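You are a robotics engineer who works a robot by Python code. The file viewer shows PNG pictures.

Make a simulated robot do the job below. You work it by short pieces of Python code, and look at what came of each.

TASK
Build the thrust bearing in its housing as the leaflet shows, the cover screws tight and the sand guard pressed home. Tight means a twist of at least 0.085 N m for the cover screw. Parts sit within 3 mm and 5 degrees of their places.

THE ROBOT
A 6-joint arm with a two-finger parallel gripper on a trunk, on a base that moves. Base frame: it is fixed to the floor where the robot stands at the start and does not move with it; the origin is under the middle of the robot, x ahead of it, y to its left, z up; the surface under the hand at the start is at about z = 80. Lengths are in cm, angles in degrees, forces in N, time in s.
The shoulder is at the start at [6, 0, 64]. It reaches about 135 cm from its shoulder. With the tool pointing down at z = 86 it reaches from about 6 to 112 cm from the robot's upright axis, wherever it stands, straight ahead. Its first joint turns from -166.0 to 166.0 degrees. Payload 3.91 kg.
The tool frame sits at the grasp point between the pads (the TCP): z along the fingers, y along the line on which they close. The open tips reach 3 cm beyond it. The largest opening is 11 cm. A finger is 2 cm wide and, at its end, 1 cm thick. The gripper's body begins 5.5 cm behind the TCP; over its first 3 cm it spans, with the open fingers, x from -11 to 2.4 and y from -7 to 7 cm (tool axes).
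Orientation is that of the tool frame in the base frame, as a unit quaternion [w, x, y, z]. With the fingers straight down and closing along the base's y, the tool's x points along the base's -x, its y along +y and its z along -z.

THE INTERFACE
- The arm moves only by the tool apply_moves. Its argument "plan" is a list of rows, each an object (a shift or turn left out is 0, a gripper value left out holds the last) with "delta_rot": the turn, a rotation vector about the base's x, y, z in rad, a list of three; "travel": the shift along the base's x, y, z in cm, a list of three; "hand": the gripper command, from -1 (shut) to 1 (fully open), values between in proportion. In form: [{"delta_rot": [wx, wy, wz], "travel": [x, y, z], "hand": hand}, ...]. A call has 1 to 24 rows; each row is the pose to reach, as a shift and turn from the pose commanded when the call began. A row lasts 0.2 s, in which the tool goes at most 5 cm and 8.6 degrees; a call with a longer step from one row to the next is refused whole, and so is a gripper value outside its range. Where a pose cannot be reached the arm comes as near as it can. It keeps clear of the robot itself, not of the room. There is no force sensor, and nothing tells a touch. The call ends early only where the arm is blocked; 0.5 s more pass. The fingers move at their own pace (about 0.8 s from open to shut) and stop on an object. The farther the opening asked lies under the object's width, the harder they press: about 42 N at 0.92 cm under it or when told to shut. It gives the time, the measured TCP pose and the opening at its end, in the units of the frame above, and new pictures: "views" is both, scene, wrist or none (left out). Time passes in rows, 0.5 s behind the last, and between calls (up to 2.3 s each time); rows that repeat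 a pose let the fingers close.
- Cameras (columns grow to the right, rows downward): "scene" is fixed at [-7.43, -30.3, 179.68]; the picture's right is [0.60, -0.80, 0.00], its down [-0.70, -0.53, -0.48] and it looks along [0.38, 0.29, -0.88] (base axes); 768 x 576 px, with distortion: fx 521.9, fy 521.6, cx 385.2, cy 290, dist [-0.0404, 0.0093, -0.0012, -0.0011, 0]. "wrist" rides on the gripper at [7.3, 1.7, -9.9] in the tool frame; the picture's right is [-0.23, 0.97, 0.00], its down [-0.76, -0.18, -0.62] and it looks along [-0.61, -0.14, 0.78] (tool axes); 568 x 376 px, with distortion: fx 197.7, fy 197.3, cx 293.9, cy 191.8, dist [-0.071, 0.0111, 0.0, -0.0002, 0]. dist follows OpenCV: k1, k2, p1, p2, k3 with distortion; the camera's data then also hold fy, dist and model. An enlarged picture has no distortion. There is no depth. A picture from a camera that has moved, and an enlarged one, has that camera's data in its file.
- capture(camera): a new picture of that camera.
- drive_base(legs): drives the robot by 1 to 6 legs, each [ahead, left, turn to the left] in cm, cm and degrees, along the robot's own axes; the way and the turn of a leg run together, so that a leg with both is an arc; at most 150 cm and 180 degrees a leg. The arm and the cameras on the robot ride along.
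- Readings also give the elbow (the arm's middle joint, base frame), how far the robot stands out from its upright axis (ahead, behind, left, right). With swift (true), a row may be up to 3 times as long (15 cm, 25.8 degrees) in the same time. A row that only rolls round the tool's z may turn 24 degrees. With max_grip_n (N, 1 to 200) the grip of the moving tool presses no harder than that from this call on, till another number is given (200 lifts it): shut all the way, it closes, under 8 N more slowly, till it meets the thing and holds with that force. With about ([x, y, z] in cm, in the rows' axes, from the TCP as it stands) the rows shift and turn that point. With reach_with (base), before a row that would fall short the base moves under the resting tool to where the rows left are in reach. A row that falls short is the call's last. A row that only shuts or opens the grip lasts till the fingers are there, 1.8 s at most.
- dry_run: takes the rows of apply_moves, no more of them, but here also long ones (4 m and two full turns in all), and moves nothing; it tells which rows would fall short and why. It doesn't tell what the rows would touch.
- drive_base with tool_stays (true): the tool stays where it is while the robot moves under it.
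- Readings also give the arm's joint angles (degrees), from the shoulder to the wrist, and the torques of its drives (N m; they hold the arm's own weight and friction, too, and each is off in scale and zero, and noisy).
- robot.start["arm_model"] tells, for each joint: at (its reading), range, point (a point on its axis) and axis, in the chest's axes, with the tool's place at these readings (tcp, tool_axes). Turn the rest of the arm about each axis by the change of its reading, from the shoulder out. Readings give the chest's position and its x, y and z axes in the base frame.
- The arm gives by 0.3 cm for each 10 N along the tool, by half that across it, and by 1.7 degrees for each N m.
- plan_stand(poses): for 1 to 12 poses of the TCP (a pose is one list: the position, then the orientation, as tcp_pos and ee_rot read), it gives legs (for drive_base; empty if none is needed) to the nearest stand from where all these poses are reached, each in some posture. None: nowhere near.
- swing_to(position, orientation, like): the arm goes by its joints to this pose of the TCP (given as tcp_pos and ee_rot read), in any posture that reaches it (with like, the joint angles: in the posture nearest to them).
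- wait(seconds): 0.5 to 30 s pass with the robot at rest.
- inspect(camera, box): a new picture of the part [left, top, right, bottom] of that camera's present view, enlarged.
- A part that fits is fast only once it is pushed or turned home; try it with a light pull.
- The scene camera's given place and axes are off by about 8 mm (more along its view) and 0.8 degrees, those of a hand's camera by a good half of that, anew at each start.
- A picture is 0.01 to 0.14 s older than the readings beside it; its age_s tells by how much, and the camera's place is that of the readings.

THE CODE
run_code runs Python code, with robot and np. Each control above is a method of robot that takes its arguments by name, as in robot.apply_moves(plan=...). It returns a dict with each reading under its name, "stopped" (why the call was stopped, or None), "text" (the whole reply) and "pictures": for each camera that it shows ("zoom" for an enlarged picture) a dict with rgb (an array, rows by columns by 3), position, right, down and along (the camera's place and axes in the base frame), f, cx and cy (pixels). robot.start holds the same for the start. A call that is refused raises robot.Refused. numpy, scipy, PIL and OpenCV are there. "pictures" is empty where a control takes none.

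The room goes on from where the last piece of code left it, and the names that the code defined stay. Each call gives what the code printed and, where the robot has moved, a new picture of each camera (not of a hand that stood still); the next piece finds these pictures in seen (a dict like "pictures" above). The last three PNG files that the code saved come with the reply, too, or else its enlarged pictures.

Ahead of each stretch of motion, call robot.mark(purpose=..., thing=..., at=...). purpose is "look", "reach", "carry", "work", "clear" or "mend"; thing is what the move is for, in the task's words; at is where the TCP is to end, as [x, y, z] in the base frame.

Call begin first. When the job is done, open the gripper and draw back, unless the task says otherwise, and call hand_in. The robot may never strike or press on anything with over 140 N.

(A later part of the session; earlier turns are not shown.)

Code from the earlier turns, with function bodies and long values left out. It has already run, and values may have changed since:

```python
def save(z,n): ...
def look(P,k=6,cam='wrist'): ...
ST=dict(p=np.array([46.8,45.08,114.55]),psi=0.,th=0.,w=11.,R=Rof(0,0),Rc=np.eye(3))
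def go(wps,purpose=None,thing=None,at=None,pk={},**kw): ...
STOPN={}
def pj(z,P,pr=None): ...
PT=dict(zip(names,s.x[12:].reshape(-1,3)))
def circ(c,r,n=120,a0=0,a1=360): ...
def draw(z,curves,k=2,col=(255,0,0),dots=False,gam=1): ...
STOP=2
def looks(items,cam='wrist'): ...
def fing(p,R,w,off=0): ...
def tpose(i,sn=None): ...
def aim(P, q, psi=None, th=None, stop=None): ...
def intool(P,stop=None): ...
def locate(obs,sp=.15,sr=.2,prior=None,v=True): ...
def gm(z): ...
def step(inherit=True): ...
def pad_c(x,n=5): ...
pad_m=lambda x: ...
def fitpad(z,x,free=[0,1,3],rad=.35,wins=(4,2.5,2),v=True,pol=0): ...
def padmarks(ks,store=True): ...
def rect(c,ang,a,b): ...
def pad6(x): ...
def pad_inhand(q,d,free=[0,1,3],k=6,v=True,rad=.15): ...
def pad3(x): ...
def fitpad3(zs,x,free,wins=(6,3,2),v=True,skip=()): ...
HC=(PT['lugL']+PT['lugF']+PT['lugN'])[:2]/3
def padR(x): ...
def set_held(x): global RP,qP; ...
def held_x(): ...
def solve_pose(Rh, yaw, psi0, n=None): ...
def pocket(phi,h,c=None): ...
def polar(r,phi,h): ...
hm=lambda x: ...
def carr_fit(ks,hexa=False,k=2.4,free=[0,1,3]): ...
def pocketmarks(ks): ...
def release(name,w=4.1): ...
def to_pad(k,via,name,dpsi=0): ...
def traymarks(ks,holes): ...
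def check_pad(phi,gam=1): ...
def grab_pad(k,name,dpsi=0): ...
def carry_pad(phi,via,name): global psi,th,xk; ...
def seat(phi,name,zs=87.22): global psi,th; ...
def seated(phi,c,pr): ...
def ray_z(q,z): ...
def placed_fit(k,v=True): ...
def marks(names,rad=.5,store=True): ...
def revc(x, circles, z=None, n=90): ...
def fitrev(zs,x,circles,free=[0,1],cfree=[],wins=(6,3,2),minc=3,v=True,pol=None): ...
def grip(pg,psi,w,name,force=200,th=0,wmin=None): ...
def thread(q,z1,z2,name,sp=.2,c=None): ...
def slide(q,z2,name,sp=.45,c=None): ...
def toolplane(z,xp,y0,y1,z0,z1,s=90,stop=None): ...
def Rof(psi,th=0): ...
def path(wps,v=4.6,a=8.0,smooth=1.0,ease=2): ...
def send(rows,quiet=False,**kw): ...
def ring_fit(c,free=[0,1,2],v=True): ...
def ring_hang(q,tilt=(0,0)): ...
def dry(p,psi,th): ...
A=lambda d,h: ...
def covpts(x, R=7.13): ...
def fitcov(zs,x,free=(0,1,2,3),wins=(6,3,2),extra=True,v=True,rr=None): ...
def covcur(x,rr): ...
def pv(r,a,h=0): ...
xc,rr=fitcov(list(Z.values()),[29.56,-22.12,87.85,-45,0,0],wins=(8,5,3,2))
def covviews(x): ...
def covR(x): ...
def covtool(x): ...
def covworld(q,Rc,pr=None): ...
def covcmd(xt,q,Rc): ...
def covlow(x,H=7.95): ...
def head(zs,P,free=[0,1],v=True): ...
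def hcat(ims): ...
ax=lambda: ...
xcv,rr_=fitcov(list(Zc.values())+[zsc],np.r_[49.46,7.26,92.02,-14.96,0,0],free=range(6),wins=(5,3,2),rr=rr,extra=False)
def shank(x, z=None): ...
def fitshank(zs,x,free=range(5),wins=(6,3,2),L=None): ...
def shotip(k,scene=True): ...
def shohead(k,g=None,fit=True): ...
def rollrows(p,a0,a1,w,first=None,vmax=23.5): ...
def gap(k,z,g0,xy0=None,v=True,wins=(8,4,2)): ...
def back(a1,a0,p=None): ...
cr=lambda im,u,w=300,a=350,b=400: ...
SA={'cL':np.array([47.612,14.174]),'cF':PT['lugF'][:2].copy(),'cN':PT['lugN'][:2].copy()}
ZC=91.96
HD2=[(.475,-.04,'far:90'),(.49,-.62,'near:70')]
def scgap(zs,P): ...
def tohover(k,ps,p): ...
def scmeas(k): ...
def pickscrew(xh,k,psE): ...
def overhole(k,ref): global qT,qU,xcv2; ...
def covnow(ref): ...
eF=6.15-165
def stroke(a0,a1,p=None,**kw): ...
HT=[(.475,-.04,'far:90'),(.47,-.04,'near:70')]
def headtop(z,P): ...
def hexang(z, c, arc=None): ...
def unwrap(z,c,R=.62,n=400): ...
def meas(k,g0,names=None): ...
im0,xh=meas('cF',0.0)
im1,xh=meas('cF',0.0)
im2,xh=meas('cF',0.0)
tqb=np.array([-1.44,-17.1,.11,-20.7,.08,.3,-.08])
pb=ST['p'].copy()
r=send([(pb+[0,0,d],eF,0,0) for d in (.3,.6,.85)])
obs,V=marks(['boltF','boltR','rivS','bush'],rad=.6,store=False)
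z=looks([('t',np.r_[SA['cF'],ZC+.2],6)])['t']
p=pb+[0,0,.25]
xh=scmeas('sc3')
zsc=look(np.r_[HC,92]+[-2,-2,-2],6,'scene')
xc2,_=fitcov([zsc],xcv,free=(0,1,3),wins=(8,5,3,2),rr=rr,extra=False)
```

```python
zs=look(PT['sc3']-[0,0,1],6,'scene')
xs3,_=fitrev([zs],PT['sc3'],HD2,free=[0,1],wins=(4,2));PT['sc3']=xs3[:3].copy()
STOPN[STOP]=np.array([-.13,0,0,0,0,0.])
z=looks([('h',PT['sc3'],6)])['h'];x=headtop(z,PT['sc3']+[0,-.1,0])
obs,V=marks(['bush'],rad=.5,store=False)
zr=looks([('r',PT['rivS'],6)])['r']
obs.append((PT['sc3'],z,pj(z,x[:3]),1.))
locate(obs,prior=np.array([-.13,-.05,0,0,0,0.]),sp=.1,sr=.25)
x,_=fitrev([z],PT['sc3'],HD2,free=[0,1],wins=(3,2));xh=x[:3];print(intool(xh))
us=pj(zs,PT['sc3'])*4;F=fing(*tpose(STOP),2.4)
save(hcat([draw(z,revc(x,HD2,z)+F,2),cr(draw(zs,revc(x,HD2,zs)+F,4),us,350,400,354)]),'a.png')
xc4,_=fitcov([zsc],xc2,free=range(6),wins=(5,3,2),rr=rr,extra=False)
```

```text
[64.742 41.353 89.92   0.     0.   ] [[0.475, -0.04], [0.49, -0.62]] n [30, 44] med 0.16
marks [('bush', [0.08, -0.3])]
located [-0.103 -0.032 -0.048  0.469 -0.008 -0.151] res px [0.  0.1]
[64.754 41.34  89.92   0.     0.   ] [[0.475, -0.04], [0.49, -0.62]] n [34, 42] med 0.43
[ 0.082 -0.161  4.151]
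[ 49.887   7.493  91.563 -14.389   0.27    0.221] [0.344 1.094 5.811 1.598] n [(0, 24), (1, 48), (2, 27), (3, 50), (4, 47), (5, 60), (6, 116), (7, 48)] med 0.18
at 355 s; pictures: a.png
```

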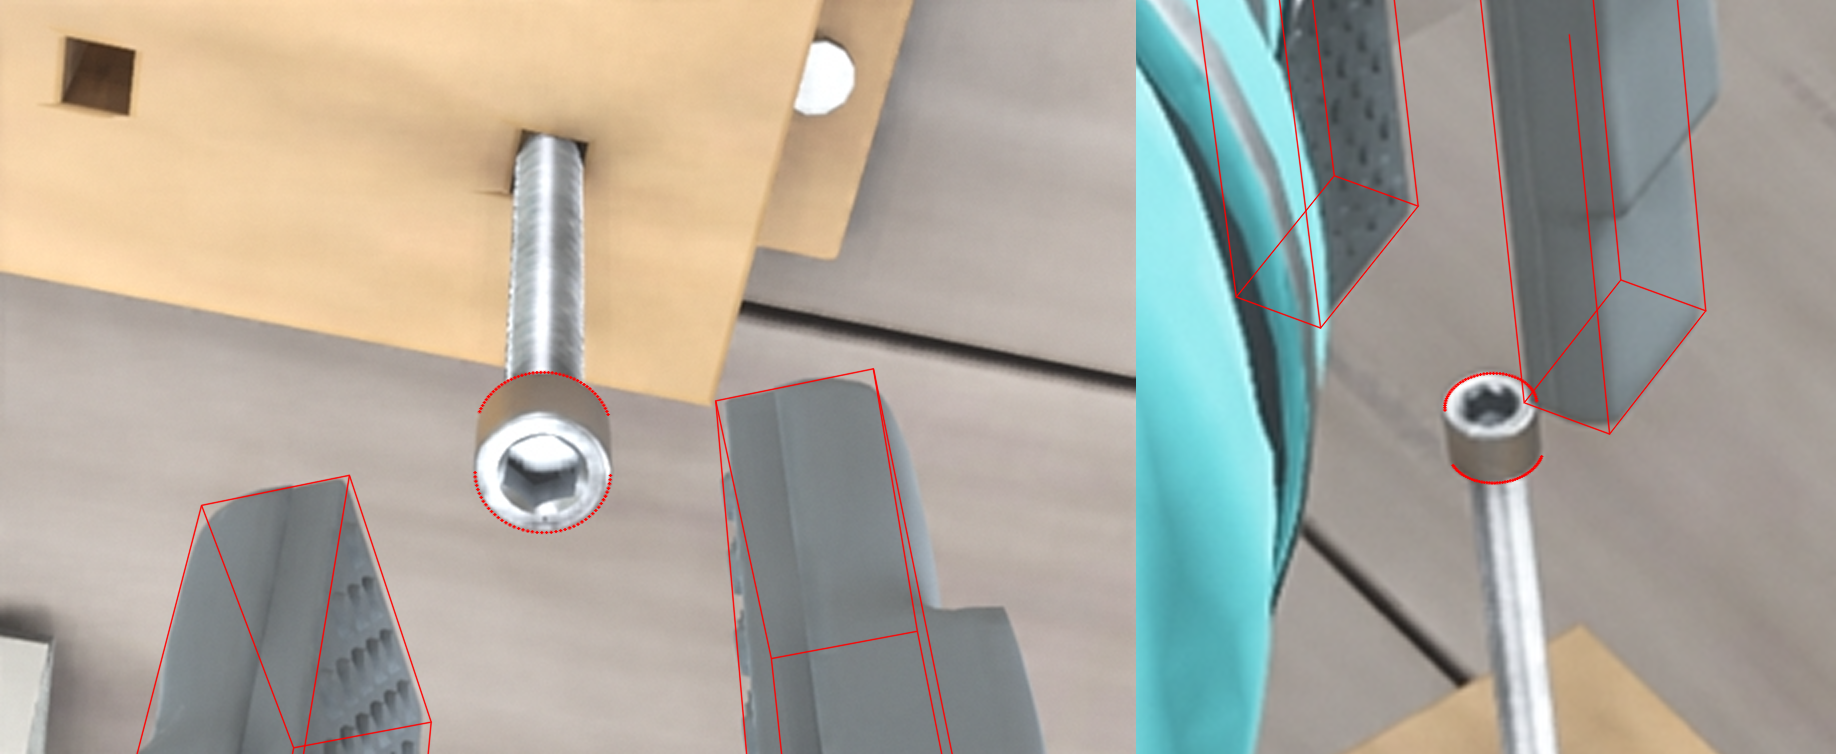

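```python
psN=166.6;eN=3.3-165
PT['cN']=np.r_[44.52,2.2,92.05];PT['cL']=np.r_[47.7,14.18,92.0];PT['cF']=np.r_[56.43,5.45,91.97]
pickscrew(xh,'cN',psN)
overhole('cN',np.r_[49.57,7.27,92.02,-14.6,0.1,0.4])
```

```text
cmd [64.868 41.349 92.347] 10.0 0 | tcp [64.58, 41.36, 92.36] w 0.89 j [-35.2, 12.2, 0.0, 91.1, 0.2, 76.5, 25.3] tq [-0.83, -36.4, 0.44, -20.71, -0.19, -0.19, -0.03] t 356.3
stop 106 read-cmd [-0.326 -0.102  0.078] [ 0.217  0.329 -0.152]
[64.825 41.364 89.92   0.     0.   ] [[0.475, -0.04], [0.49, -0.62]] n [33, 30] med 0.31
in tool [-0.063  0.017  2.38 ]
24
cmd [ 44.54   2.2  104.86] 166.6 0.0 | tcp [44.36, 2.1, 104.82] w 0.89 j [-3.1, -20.4, 0.0, 111.0, -0.1, 89.8, -163.4] tq [-0.83, -5.11, 0.24, -20.33, 0.06, 0.02, -0.06] t 362.5
stop 107 read-cmd [ 0.048 -0.298  0.039] [-0.246  0.373 -0.225]
marks [('boltR', [0.15, 0.2]), ('bush', [0.2, 0.3]), ('rivS', [0.15, 0.3]), ('rivP', [0.13, 0.2]), ('shaft', [0.05, 0.18])]
located [ 0.021 -0.14   0.054 -0.182  0.463 -0.064] res px [0.2 0.1 0.5 0.3 0.9]
[ 49.549   7.29   91.965 -14.342   0.082   0.46 ] [0.344 1.094 5.811 1.598] n [(0, 28), (1, 55), (6, 27), (7, 5), (2, 28), (3, 47), (6, 24), (4, 52), (5, 55), (6, 29), (7, 4), (0, 25), (1, 50), (3, 8), (4, 60), (5, 60), (6, 103), (7, 48), (1, 16), (2, 11), (3, 13), (4, 51), (5, 56), (6, 64), (7, 36)] med 0.28
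cL [47.624 14.156 91.99 ] [ 0.012 -0.018]
cF [56.456  5.524 91.907] [0.082 0.092]
cN [44.565  2.191 91.998] [ 0.137 -0.019]
[ 44.358   2.095  93.124  44.6     1.989 101.884] len 8.763882226499527 [12, 29, 14, 13, 30, 14, 21, 4, 13] 0.26844287858041527
tip in tool [-0.121 -0.045 11.791] top [0.077 0.045 3.03 ] tip-hole [-0.207 -0.096  1.127]
at 363 s; pictures: scene, wrist, a.png
```

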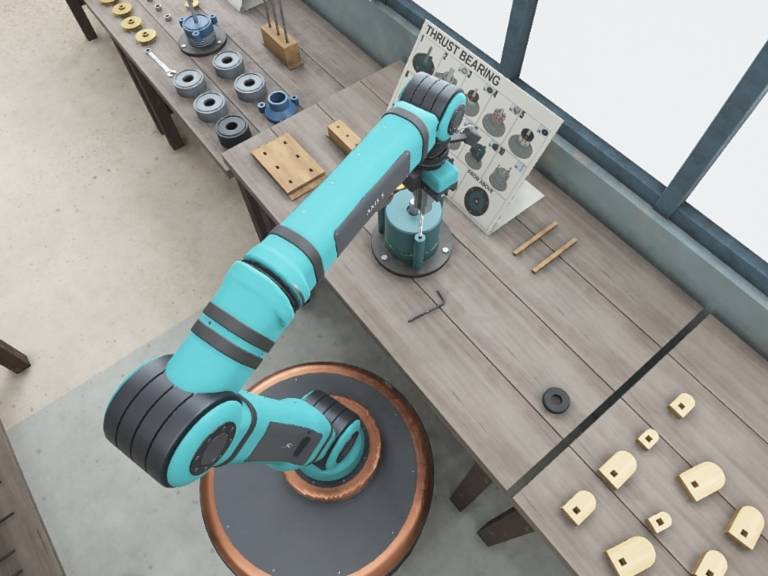

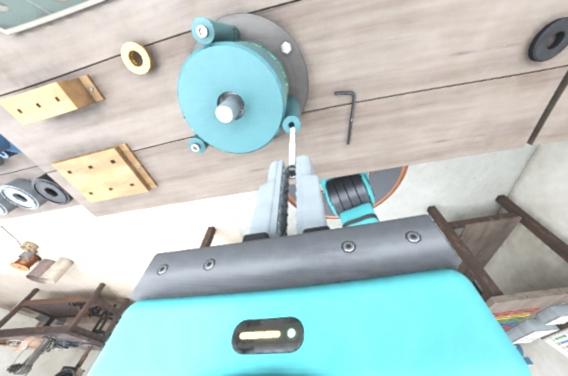

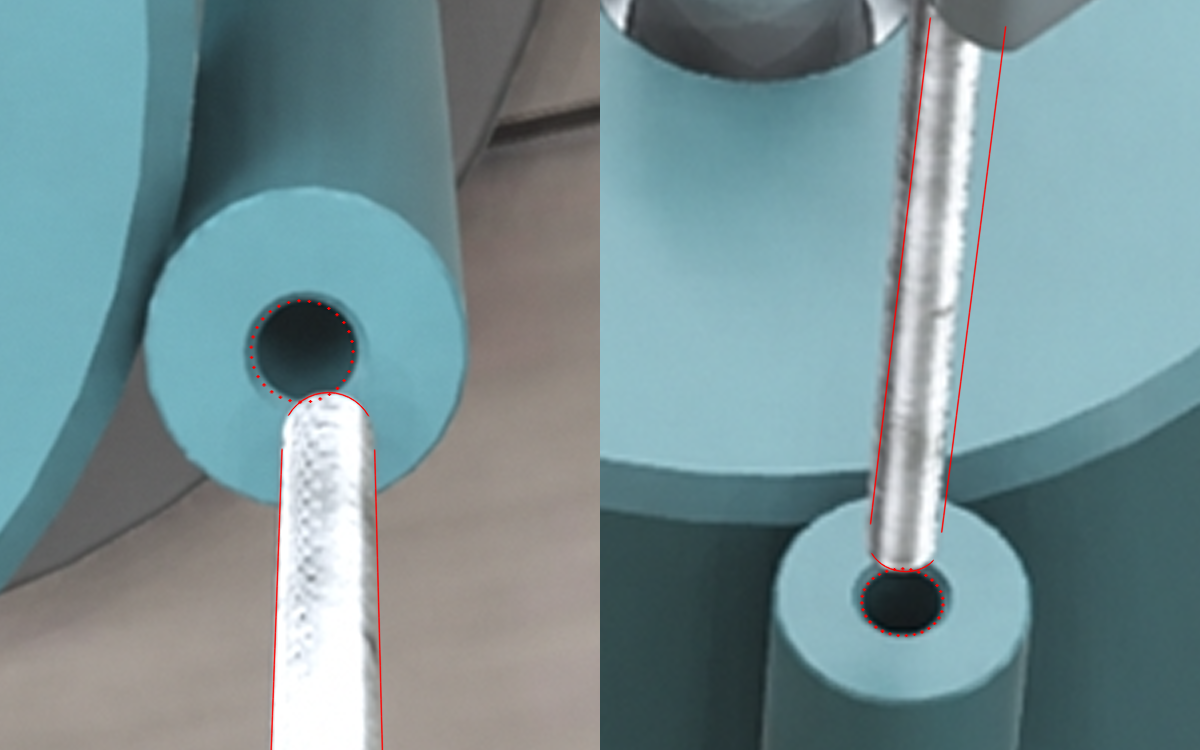

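```python
p_,R_=tpose(STOP)
Z=looks([('tip',p_+R_@[0,0,11],6),('h',p_+R_@[0,0,4],6)]);zs=look(p_+R_@[0,0,9],6,'scene')
xk=fitshank([Z['tip'],Z['h'],zs],np.r_[p_+R_@[-.12,-.02,11.75],p_+R_@[-.063,0.0,3.0]],free=(0,1,2),wins=(4,3,2))
xk=fitshank([Z['tip'],Z['h'],zs],xk,wins=(2,2))
qT=intool(xk[:3]);qU=intool(xk[3:]);print('tip in tool',qT,'top',qU,'tip-hole',xk[:3]-PT['cN'])
z=Z['tip'];k='cN'
save(hcat([cr(draw(z,[c[0] for c in shank(xk,z)]+[circ(PT[k],.345,31)],3),pj(z,PT[k])*3,300,350,400),cr(draw(zs,[c[0] for c in shank(xk,zs)]+[circ(PT[k],.345,31)],4),pj(zs,PT[k])*4,300,600,150)]),'a.png')
```

```text
[ 44.356   2.095  93.115  44.476   2.065 101.915] len 8.800171362578483 [12, 28, 14, 14, 30, 14, 1, 5, 14] 0.22933256842420593
[ 44.367   2.092  93.124  44.134   2.237 101.915] len 8.795284704019151 [9, 26, 14, 13, 30, 14, 9, 23, 15] 0.21514370678566017
tip in tool [-0.112 -0.044 11.791] top [-0.435 -0.088  3.002] tip-hole [-0.198 -0.099  1.126]
at 363 s; pictures: a.png
```

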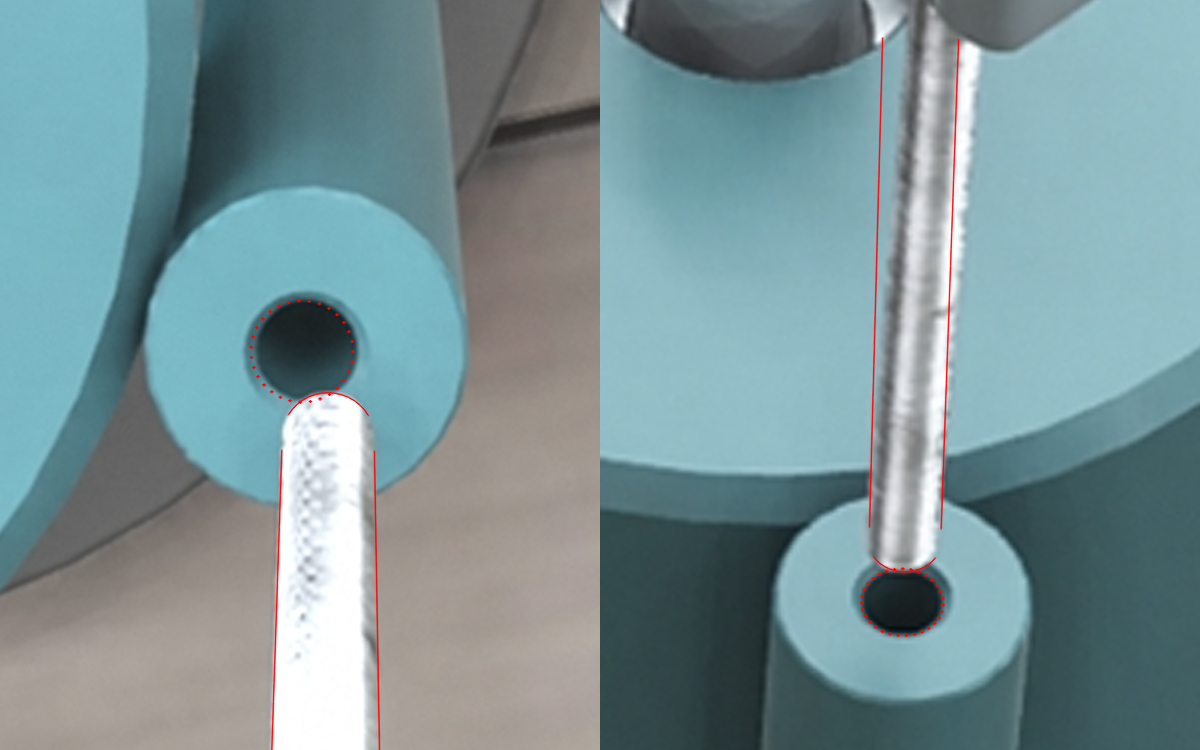

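```python
qT=np.array([-.115,-.044,11.79]);qU=np.array([-.063,0,3.0]);USED=['cL','cF']
p=aim(PT['cN']+[.01,0,.35],qT)
go([(p+[0,0,.4],psN,0,0,.2),(p,psN,0,0,.12)],'carry','cover screw',at=[44.4,2.2,95.4],pk=dict(smooth=.2,ease=1));step()
T_=shotip('cN')
```

```text
cmd [ 44.751   2.299 104.082] 166.6 0.0 | tcp [44.59, 2.21, 104.05] w 0.89 j [-3.3, -20.2, 0.0, 111.7, -0.1, 89.0, -163.1] tq [-1.0, -4.34, 0.35, -20.25, 0.01, -0.01, -0.04] t 363.5
stop 108 read-cmd [-0.04  -0.008  0.024] [-0.142  0.385 -0.148]
marks [('cN', [-0.02, -0.1]), ('shaft', [0.0, -0.07]), ('boltR', [0.0, -0.1])]
located [ 0.029 -0.026  0.015 -0.236  0.504 -0.126] res px [0.1 0.1 0.1]
tip-hole [0.01  0.103 0.311]
at 364 s; pictures: scene, wrist, a.png
```

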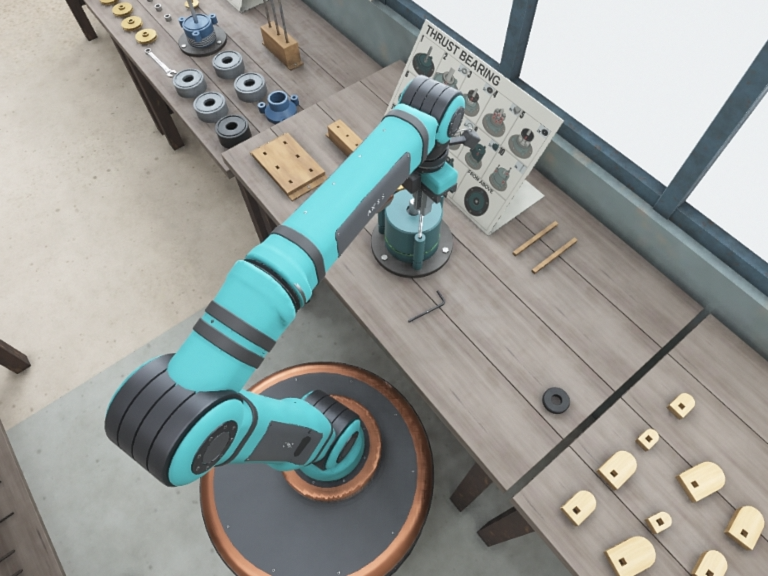

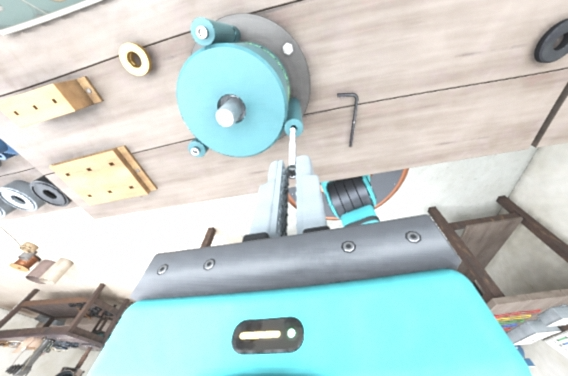

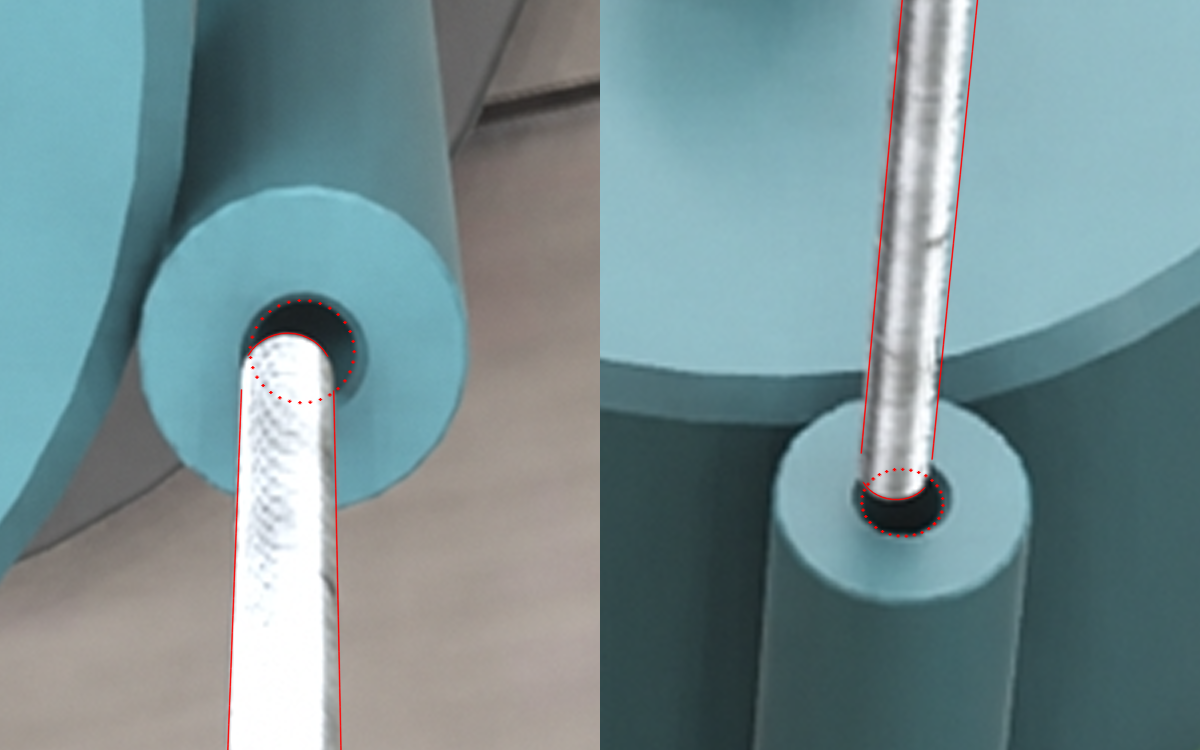

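```python
p0=ST['p']+[-.01,-.09,0]
p2=aim(np.r_[SA['cN']+[0.0,0.0],84.2],qT);print(p0,p2)
go([(p0-[0,0,.1],psN,0,0,.06),(p0-[0,0,1.2],psN,0,0,.1),(p2+[0,0,.9],psN,0,0,.35),(p2,psN,0,0,.15)],'carry','cover screw',at=[44.4,2.2,95.4],pk=dict(smooth=.3,ease=1));step()
im,xh=meas('cN',1.0);save(im,'a.png');p_,R_=tpose(STOP);print(STOPN[STOP],'tip',p_+R_@qT-np.r_[SA['cN'],0],'top',p_+R_@qU-np.r_[SA['cN'],0])
```

```text
[ 44.741   2.209 104.082] [44.605  2.215 95.974]
cmd [44.605  2.215 95.974] 166.6 0.0 | tcp [44.4, 2.14, 96.01] w 0.89 j [-3.2, -20.5, 0.0, 120.4, 0.0, 80.0, -163.3] tq [-0.67, -4.44, 0.06, -19.45, 0.15, 0.43, -0.1] t 365.7
stop 109 read-cmd [-0.223 -0.098  0.054] [-0.084 -0.06  -0.204]
marks [('boltR', [-0.05, -0.05]), ('rivP', [0.0, -0.35]), ('bush', [-0.12, -0.27])]
n [-0.058 -0.046  0.043] head [ 0.045 -0.025] in tool [-0.077  0.     2.437] tips 1.06 scene gap 1.2 hex (20.0, 2.4)
[-0.058 -0.046  0.043 -0.056 -0.044 -0.078] tip [ 0.025  0.017 84.227] top [ 0.059 -0.029 93.017]
at 366 s; pictures: scene, wrist, a.png
```

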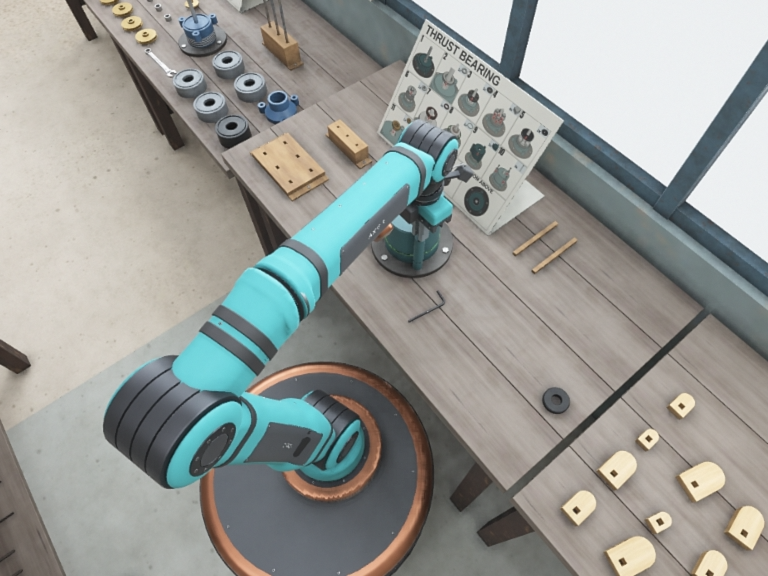

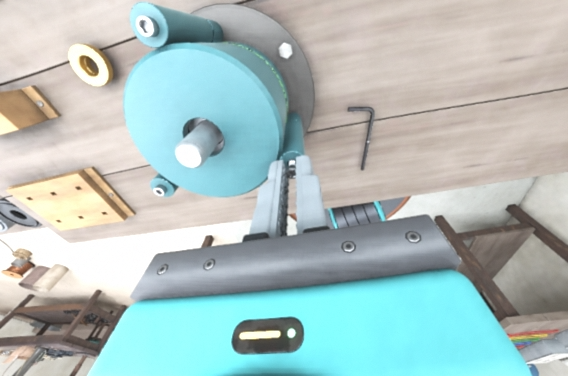

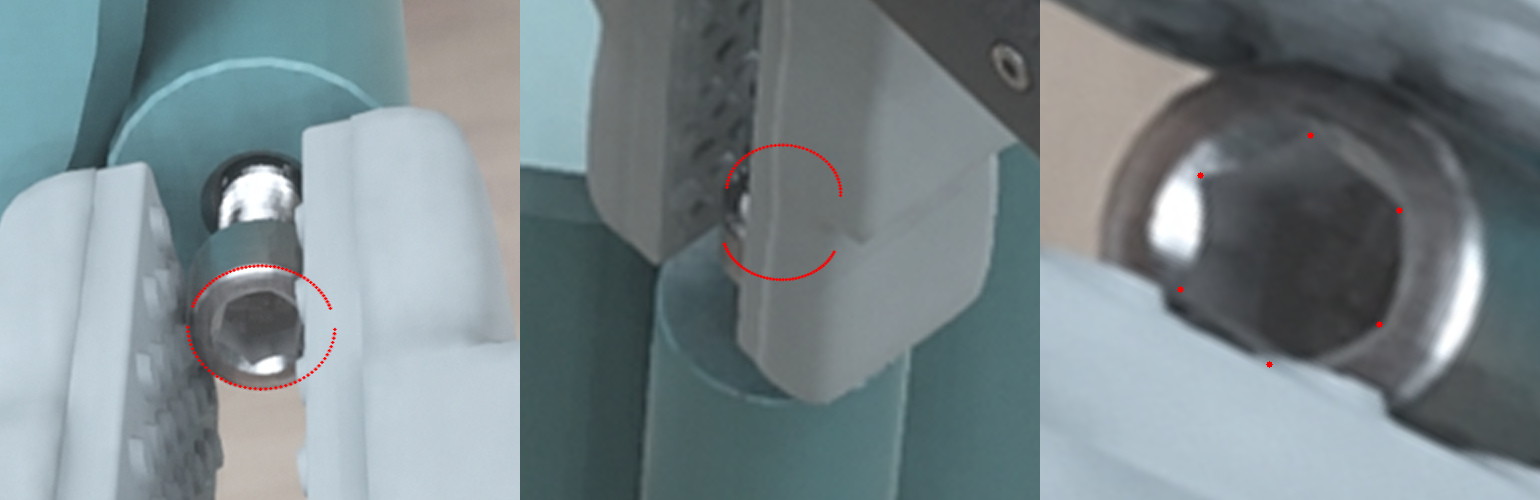

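```python
p=ST['p']+[-.03,.0,-.66]
robot.mark(purpose='work',thing='cover screw',at=[44.4,2.2,95.3])
rows=path([(p,psN,0,0,.08)],smooth=.2,ease=.5)
r=send(rows+[(p,psN,0,0)]+rollrows(p+[-.07,.03,.02],psN,eN,0));step(False)
back(eN,psN,ST['p']+[0,0,.05])
im,xh=meas('cN',.47);save(im,'a.png')
```

```text
cmd [44.505  2.245 95.334] -161.7 0 | tcp [44.39, 2.08, 95.53] w 0.86 j [-3.3, -20.6, 0.0, 120.9, -0.3, 79.4, 164.9] tq [-0.67, -2.31, 0.09, -16.68, 0.09, 0.42, -0.05] t 370.7
stop 110 read-cmd [-0.078 -0.002  0.313] [-0.252 -0.357  0.021]
stop 111 read-cmd [-0.075 -0.128 -0.109] [-0.183 -0.031  0.078]
marks [('boltR', [0.03, 0.0]), ('rivP', [0.18, 0.13]), ('shaft', [0.05, 0.08]), ('bush', [0.18, 0.08])]
n [-0.02  -0.042 -0.08 ] head [ 0.041 -0.052] in tool [-0.001  0.045  2.254] tips 0.34 scene gap 0.44 hex (5.0, 5.6)
at 375 s; pictures: scene, wrist, a.png
```

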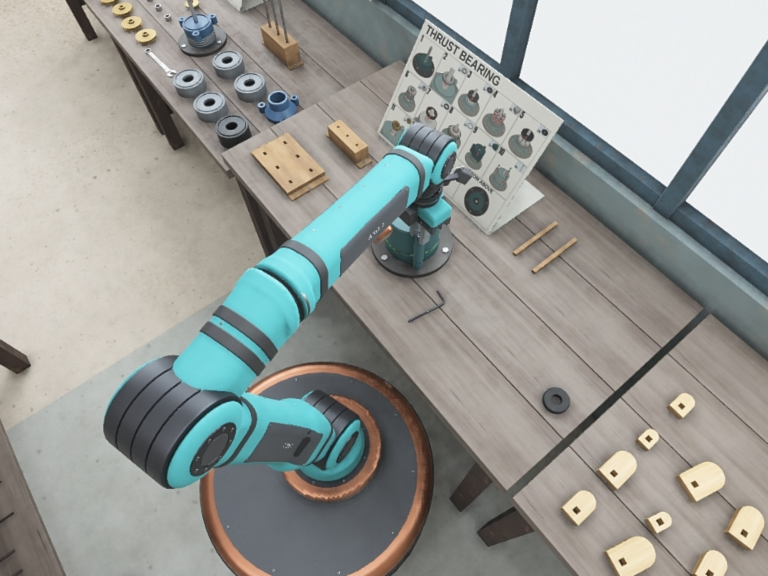

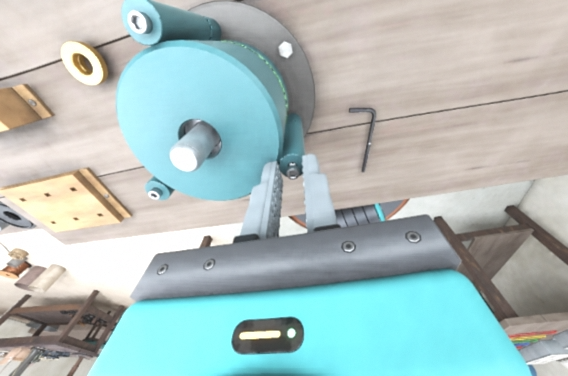

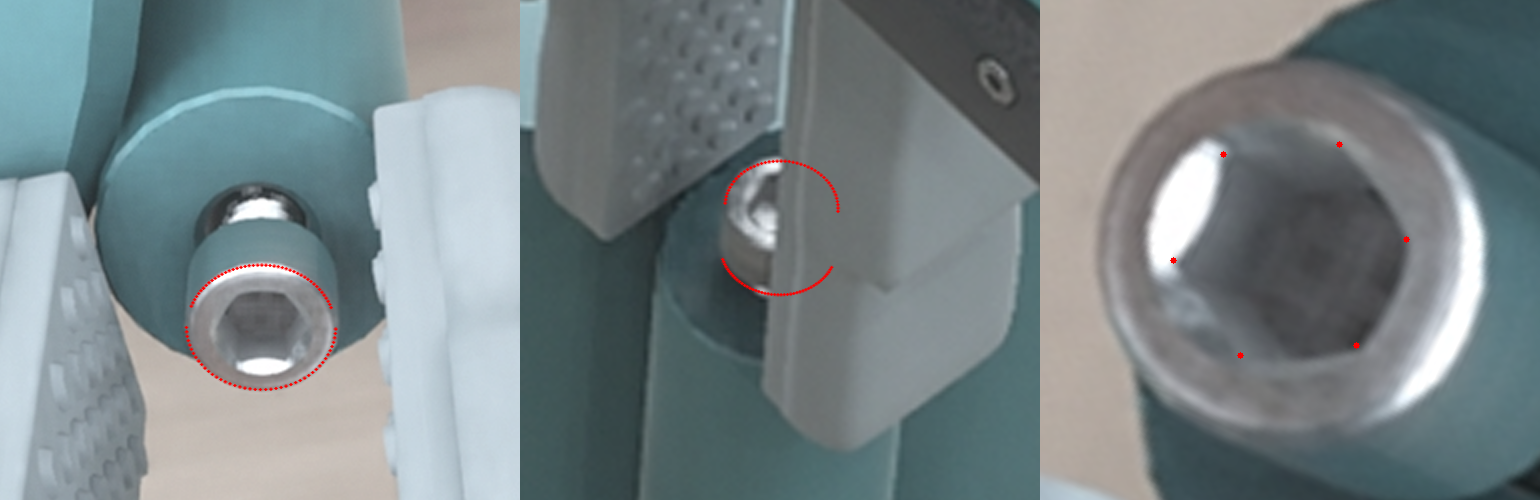

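```python
stroke(psN,eN);back(eN,psN)
im1,xh=meas('cN',.37)
assert np.linalg.norm(intool(xh[:3])[:2])<.12
save(im1,'a.png')
```

```text
stop 112 read-cmd [-0.085 -0.139 -0.051] [-0.454 -0.09  -0.041]
end of stroke: w 0.86 j7 165.1 tq [-1.94, -4.68, -0.15, -21.86, 0.57, -0.27, -0.06] z 95.22 None
stop 113 read-cmd [-0.186 -0.092  0.045] [-0.085  0.118  0.001]
marks [('boltR', [0.1, 0.0]), ('rivS', [0.23, -0.02]), ('rivP', [0.2, -0.15]), ('bush', [0.18, 0.0])]
n [-0.102 -0.025 -0.009] head [ 0.029 -0.06 ] in tool [0.073 0.057 2.425] tips 0.41 scene gap 0.34 hex (34.0, 7.1)
at 384 s; pictures: scene, wrist, a.png
```

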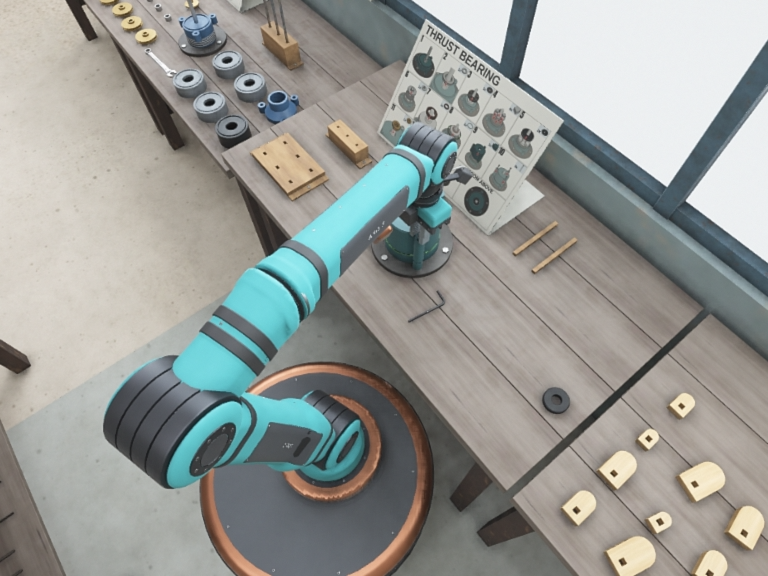

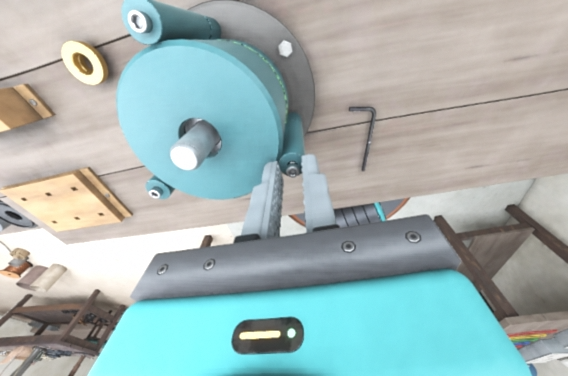

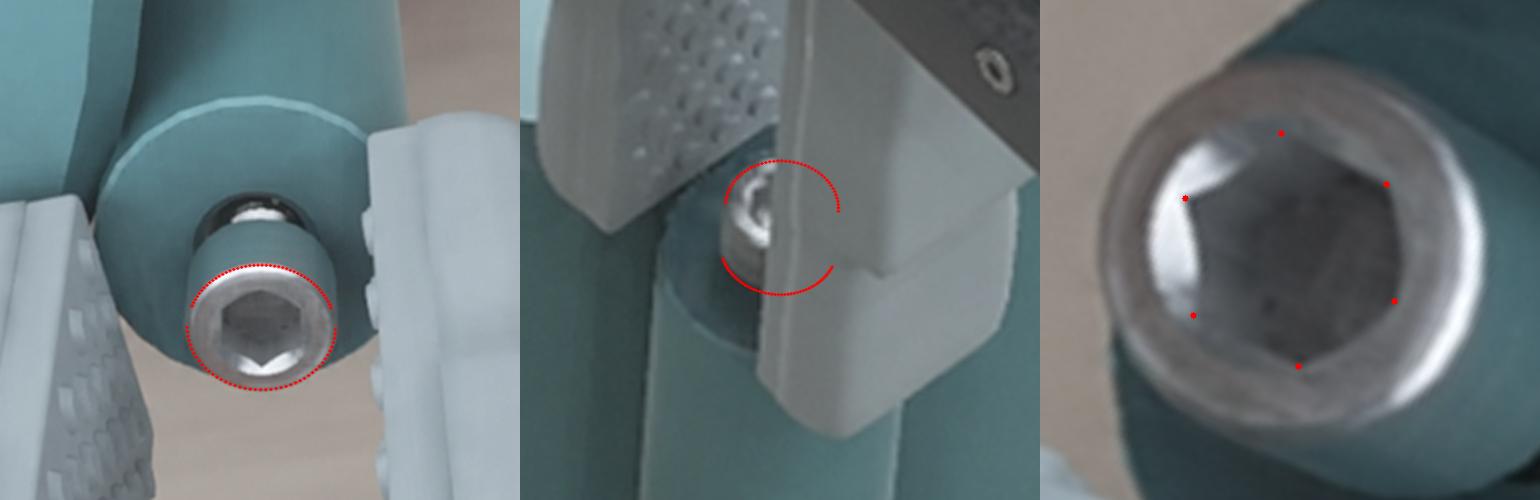

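```python
def trim(xh,dz=0,thr=.07):
    p_,R_=tpose(STOP);e=(xh[:3]-(p_+R_@[.02,.01,2.5]))*[1,1,0]
    assert np.linalg.norm(e)<.2,e
    return ST['p']+e*.6+[0,0,dz] if np.linalg.norm(e)>thr else None
IM=[]
for g,dz in ((.26,-.02),(.17,-.03),(.08,-.05)):
    stroke(psN,eN,trim(xh));back(eN,psN,ST['p']+[0,0,dz])
    im,xh=meas('cN',g);IM.append(im)
save(np.concatenate(IM),'a.png')
```

```text
stop 114 read-cmd [-0.117 -0.096 -0.107] [-0.383 -0.058 -0.159]
end of stroke: w 0.82 j7 165.2 tq [-1.24, -4.97, 0.26, -21.47, 0.41, -0.42, -0.09] z 95.26 None
stop 115 read-cmd [-0.201 -0.019 -0.173] [-0.11   0.068 -0.029]
marks [('boltR', [0.15, 0.08]), ('rivP', [0.23, 0.05]), ('shaft', [0.08, 0.2]), ('bush', [0.25, 0.18])]
n [-0.101 -0.109 -0.079] head [ 0.035 -0.048] in tool [ 0.032 -0.067  2.445] tips 0.32 scene gap 0.3 hex (8.0, 6.3)
stop 116 read-cmd [-0.083 -0.029 -0.065] [-0.397  0.109 -0.183]
end of stroke: w 0.86 j7 165.2 tq [-1.89, -3.97, 0.24, -22.28, 0.46, -0.32, -0.05] z 95.23 None
stop 117 read-cmd [-0.037 -0.031  0.224] [0.126 0.004 0.138]
marks [('boltR', [0.05, -0.05]), ('rivS', [0.2, -0.15]), ('shaft', [0.05, 0.03]), ('bush', [0.15, -0.07])]
n [-0.022 -0.045  0.007] head [ 0.035 -0.061] in tool [-0.035  0.079  2.591] tips 0.38 scene gap 0.17 hex (36.0, 7.3)
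stop 118 read-cmd [-0.111 -0.043 -0.032] [-0.098 -0.223  0.032]
end of stroke: w 0.8 j7 164.9 tq [-2.1, -4.31, 0.05, -21.97, 0.33, -0.03, -0.03] z 95.38 None
stop 119 read-cmd [-0.001 -0.241 -0.013] [-0.155  0.257  0.003]
marks [('boltR', [0.0, 0.05]), ('rivP', [0.08, 0.08]), ('shaft', [-0.07, 0.13]), ('bush', [0.13, 0.15])]
n [ 0.064 -0.069 -0.045] head [ 0.028 -0.048] in tool [-0.095  0.012  2.58 ] tips 0.28 scene gap 0.08 hex (17.0, 5.0)
at 412 s; pictures: scene, wrist, a.png
```

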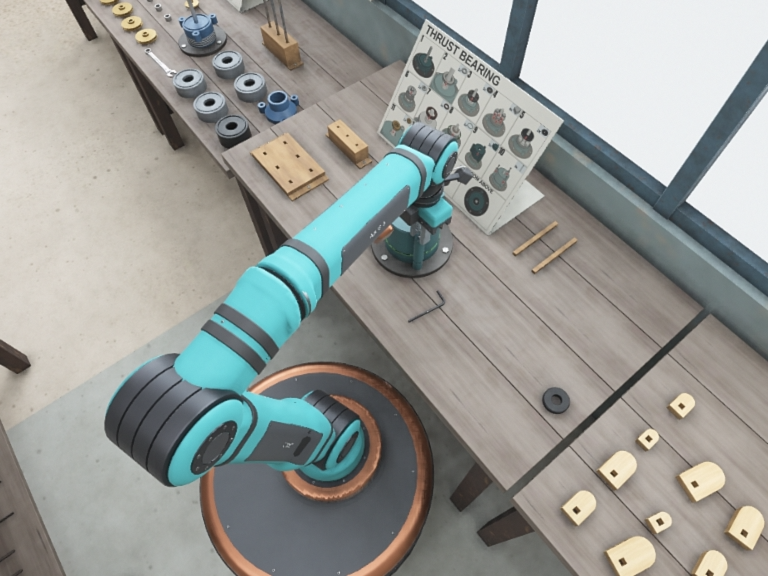

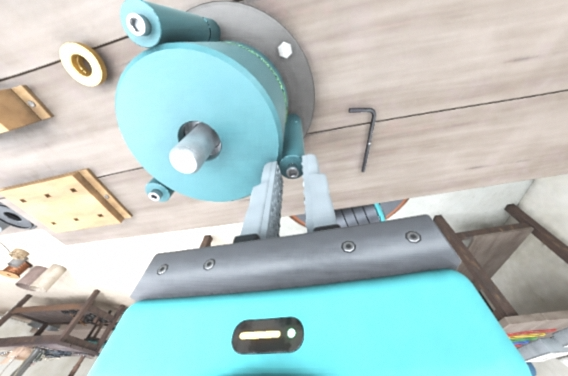

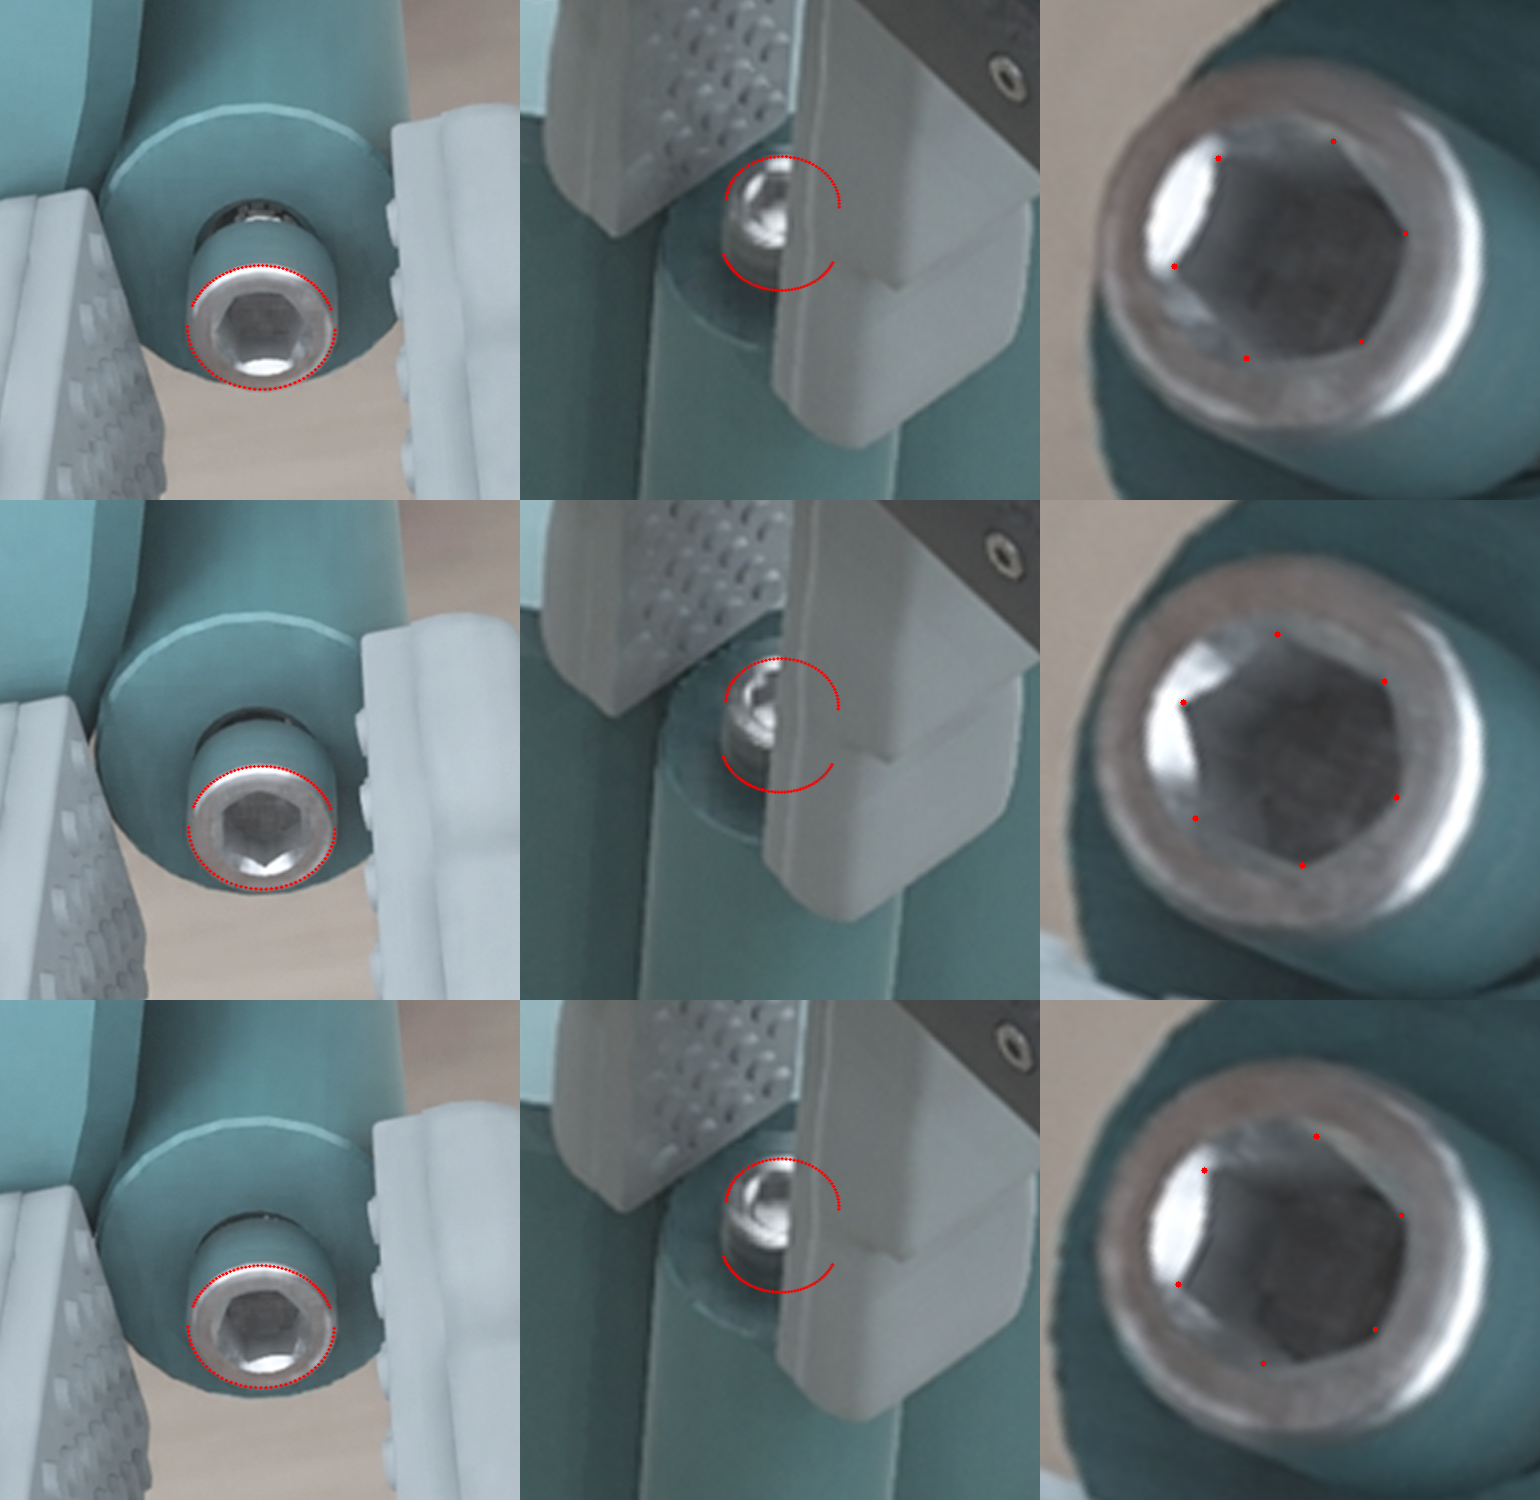

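```python
im0,xh=meas('cN',.08)
stroke(psN,psN-100,trim(xh))
im1,xh=meas('cN',.06);save(np.concatenate([im0,im1]),'a.png')
```

```text
marks [('boltR', [0.0, 0.0]), ('rivP', [-0.02, -0.07]), ('shaft', [0.0, 0.0]), ('bush', [0.0, -0.02])]
n [ 0.064 -0.069 -0.047] head [ 0.028 -0.048] in tool [-0.095  0.012  2.578] tips 0.28 scene gap 0.08 hex (17.0, 5.1)
stop 120 read-cmd [-0.078 -0.119  0.004] [ 0.106 -0.096 -0.076]
end of stroke: w 0.85 j7 -63.6 tq [-0.92, -4.79, 0.07, -19.38, 0.1, 0.4, -0.01] z 95.31 None
marks [('boltN', [-0.02, -0.1]), ('boltR', [-0.02, -0.05])]
n [-0.008  0.041  0.018] head [0.04  0.062] in tool [-0.01  -0.039  2.662] tips 0.34 scene gap 0.03 hex (29.0, 5.0)
at 415 s; pictures: scene, wrist, a.png
```

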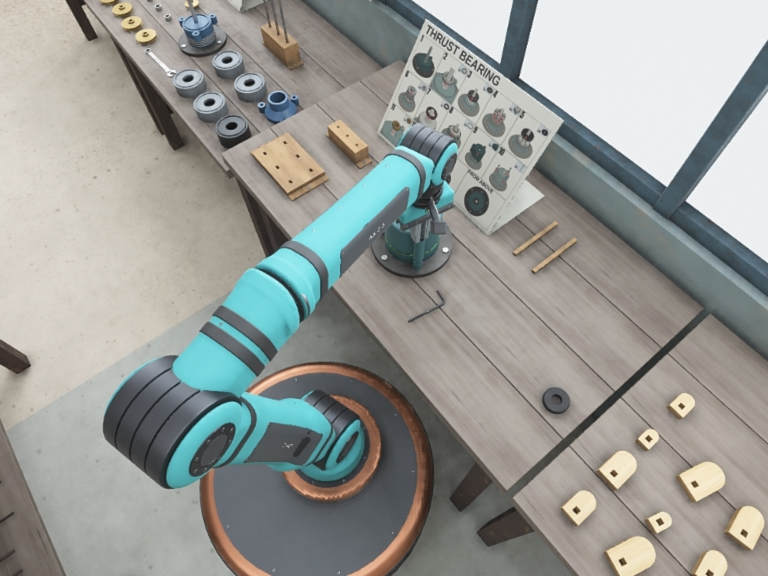

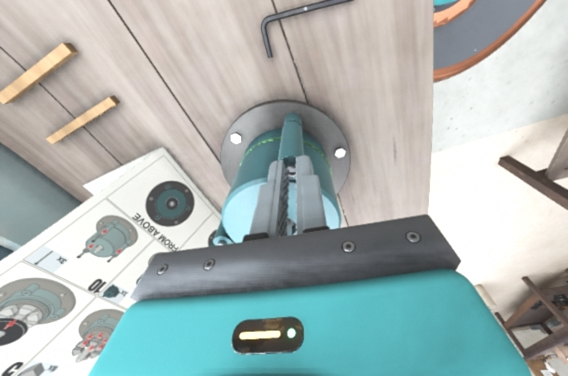

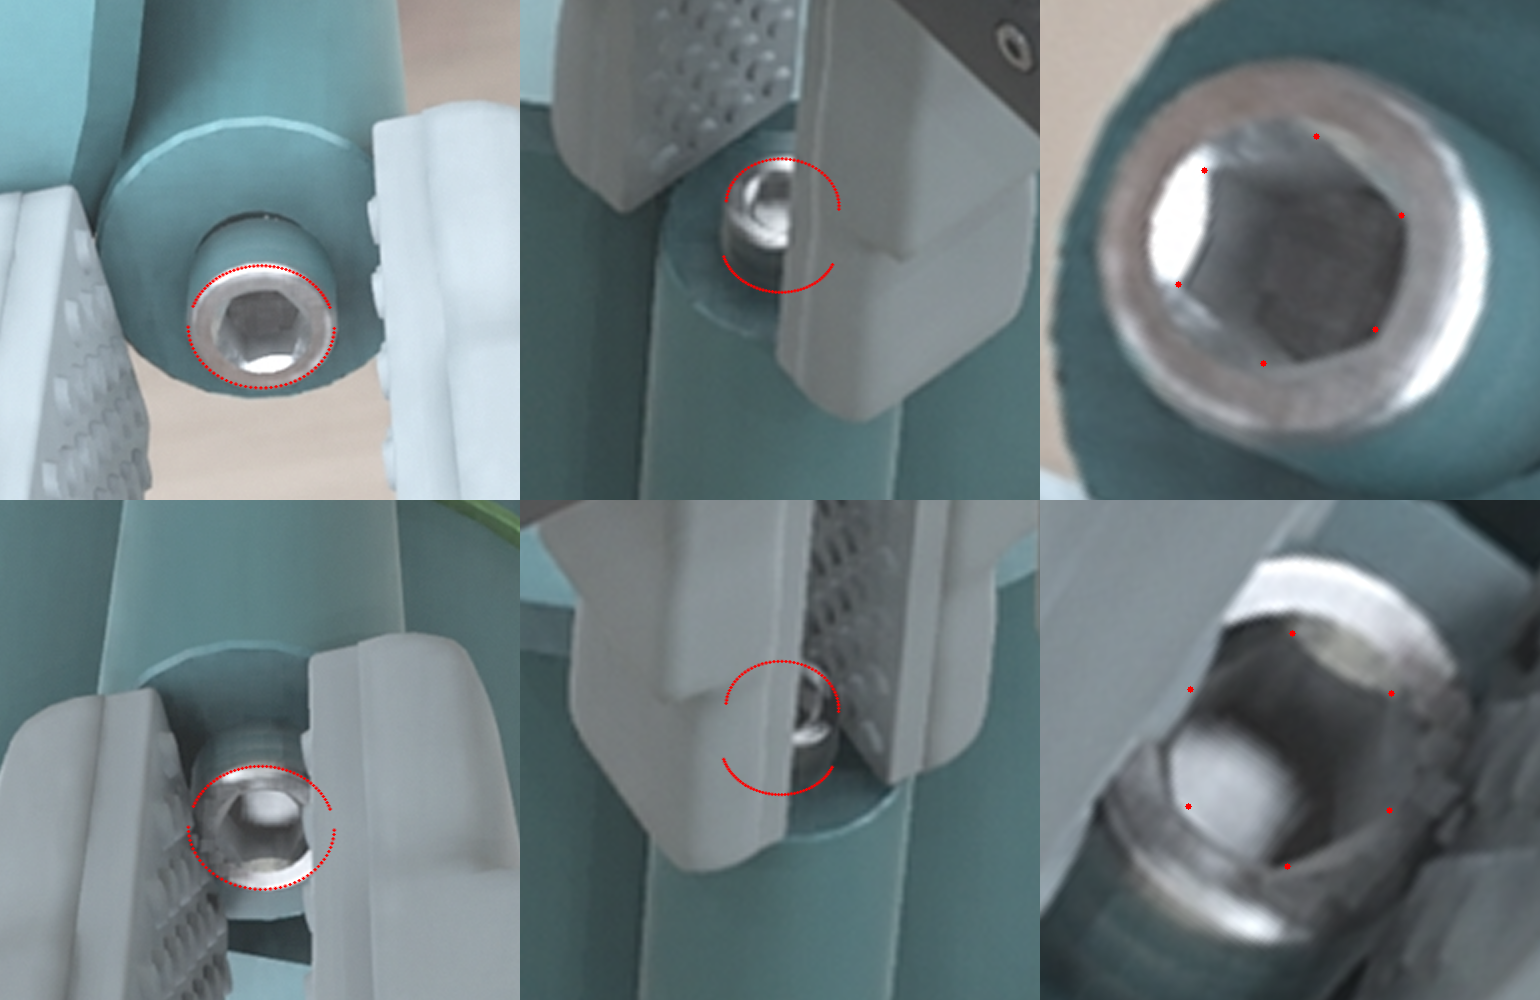

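```python
r=send(rollrows(ST['p'],psN-100,eN,0));step(False)
im2,xh=meas('cN',.0);save(np.concatenate([im1,im2]),'a.png')
```

```text
cmd [44.437  2.236 95.284] -161.7 0 | tcp [44.23, 2.1, 95.22] w 0.86 j [-3.4, -20.6, 0.0, 121.2, -0.4, 79.5, 165.0] tq [-1.01, -4.93, 0.26, -20.7, 0.23, 0.28, 0.05] t 418.2
stop 121 read-cmd [-0.072 -0.088 -0.013] [-0.431  0.05  -0.097]
marks [('boltR', [0.05, 0.13]), ('shaft', [0.05, 0.05])]
n [-0.012 -0.072  0.088] head [-0.045 -0.03 ] in tool [-0.026 -0.034  2.792] tips 0.41 scene gap 0.1 hex (57.0, 4.7)
at 418 s; pictures: scene, wrist, a.png
```

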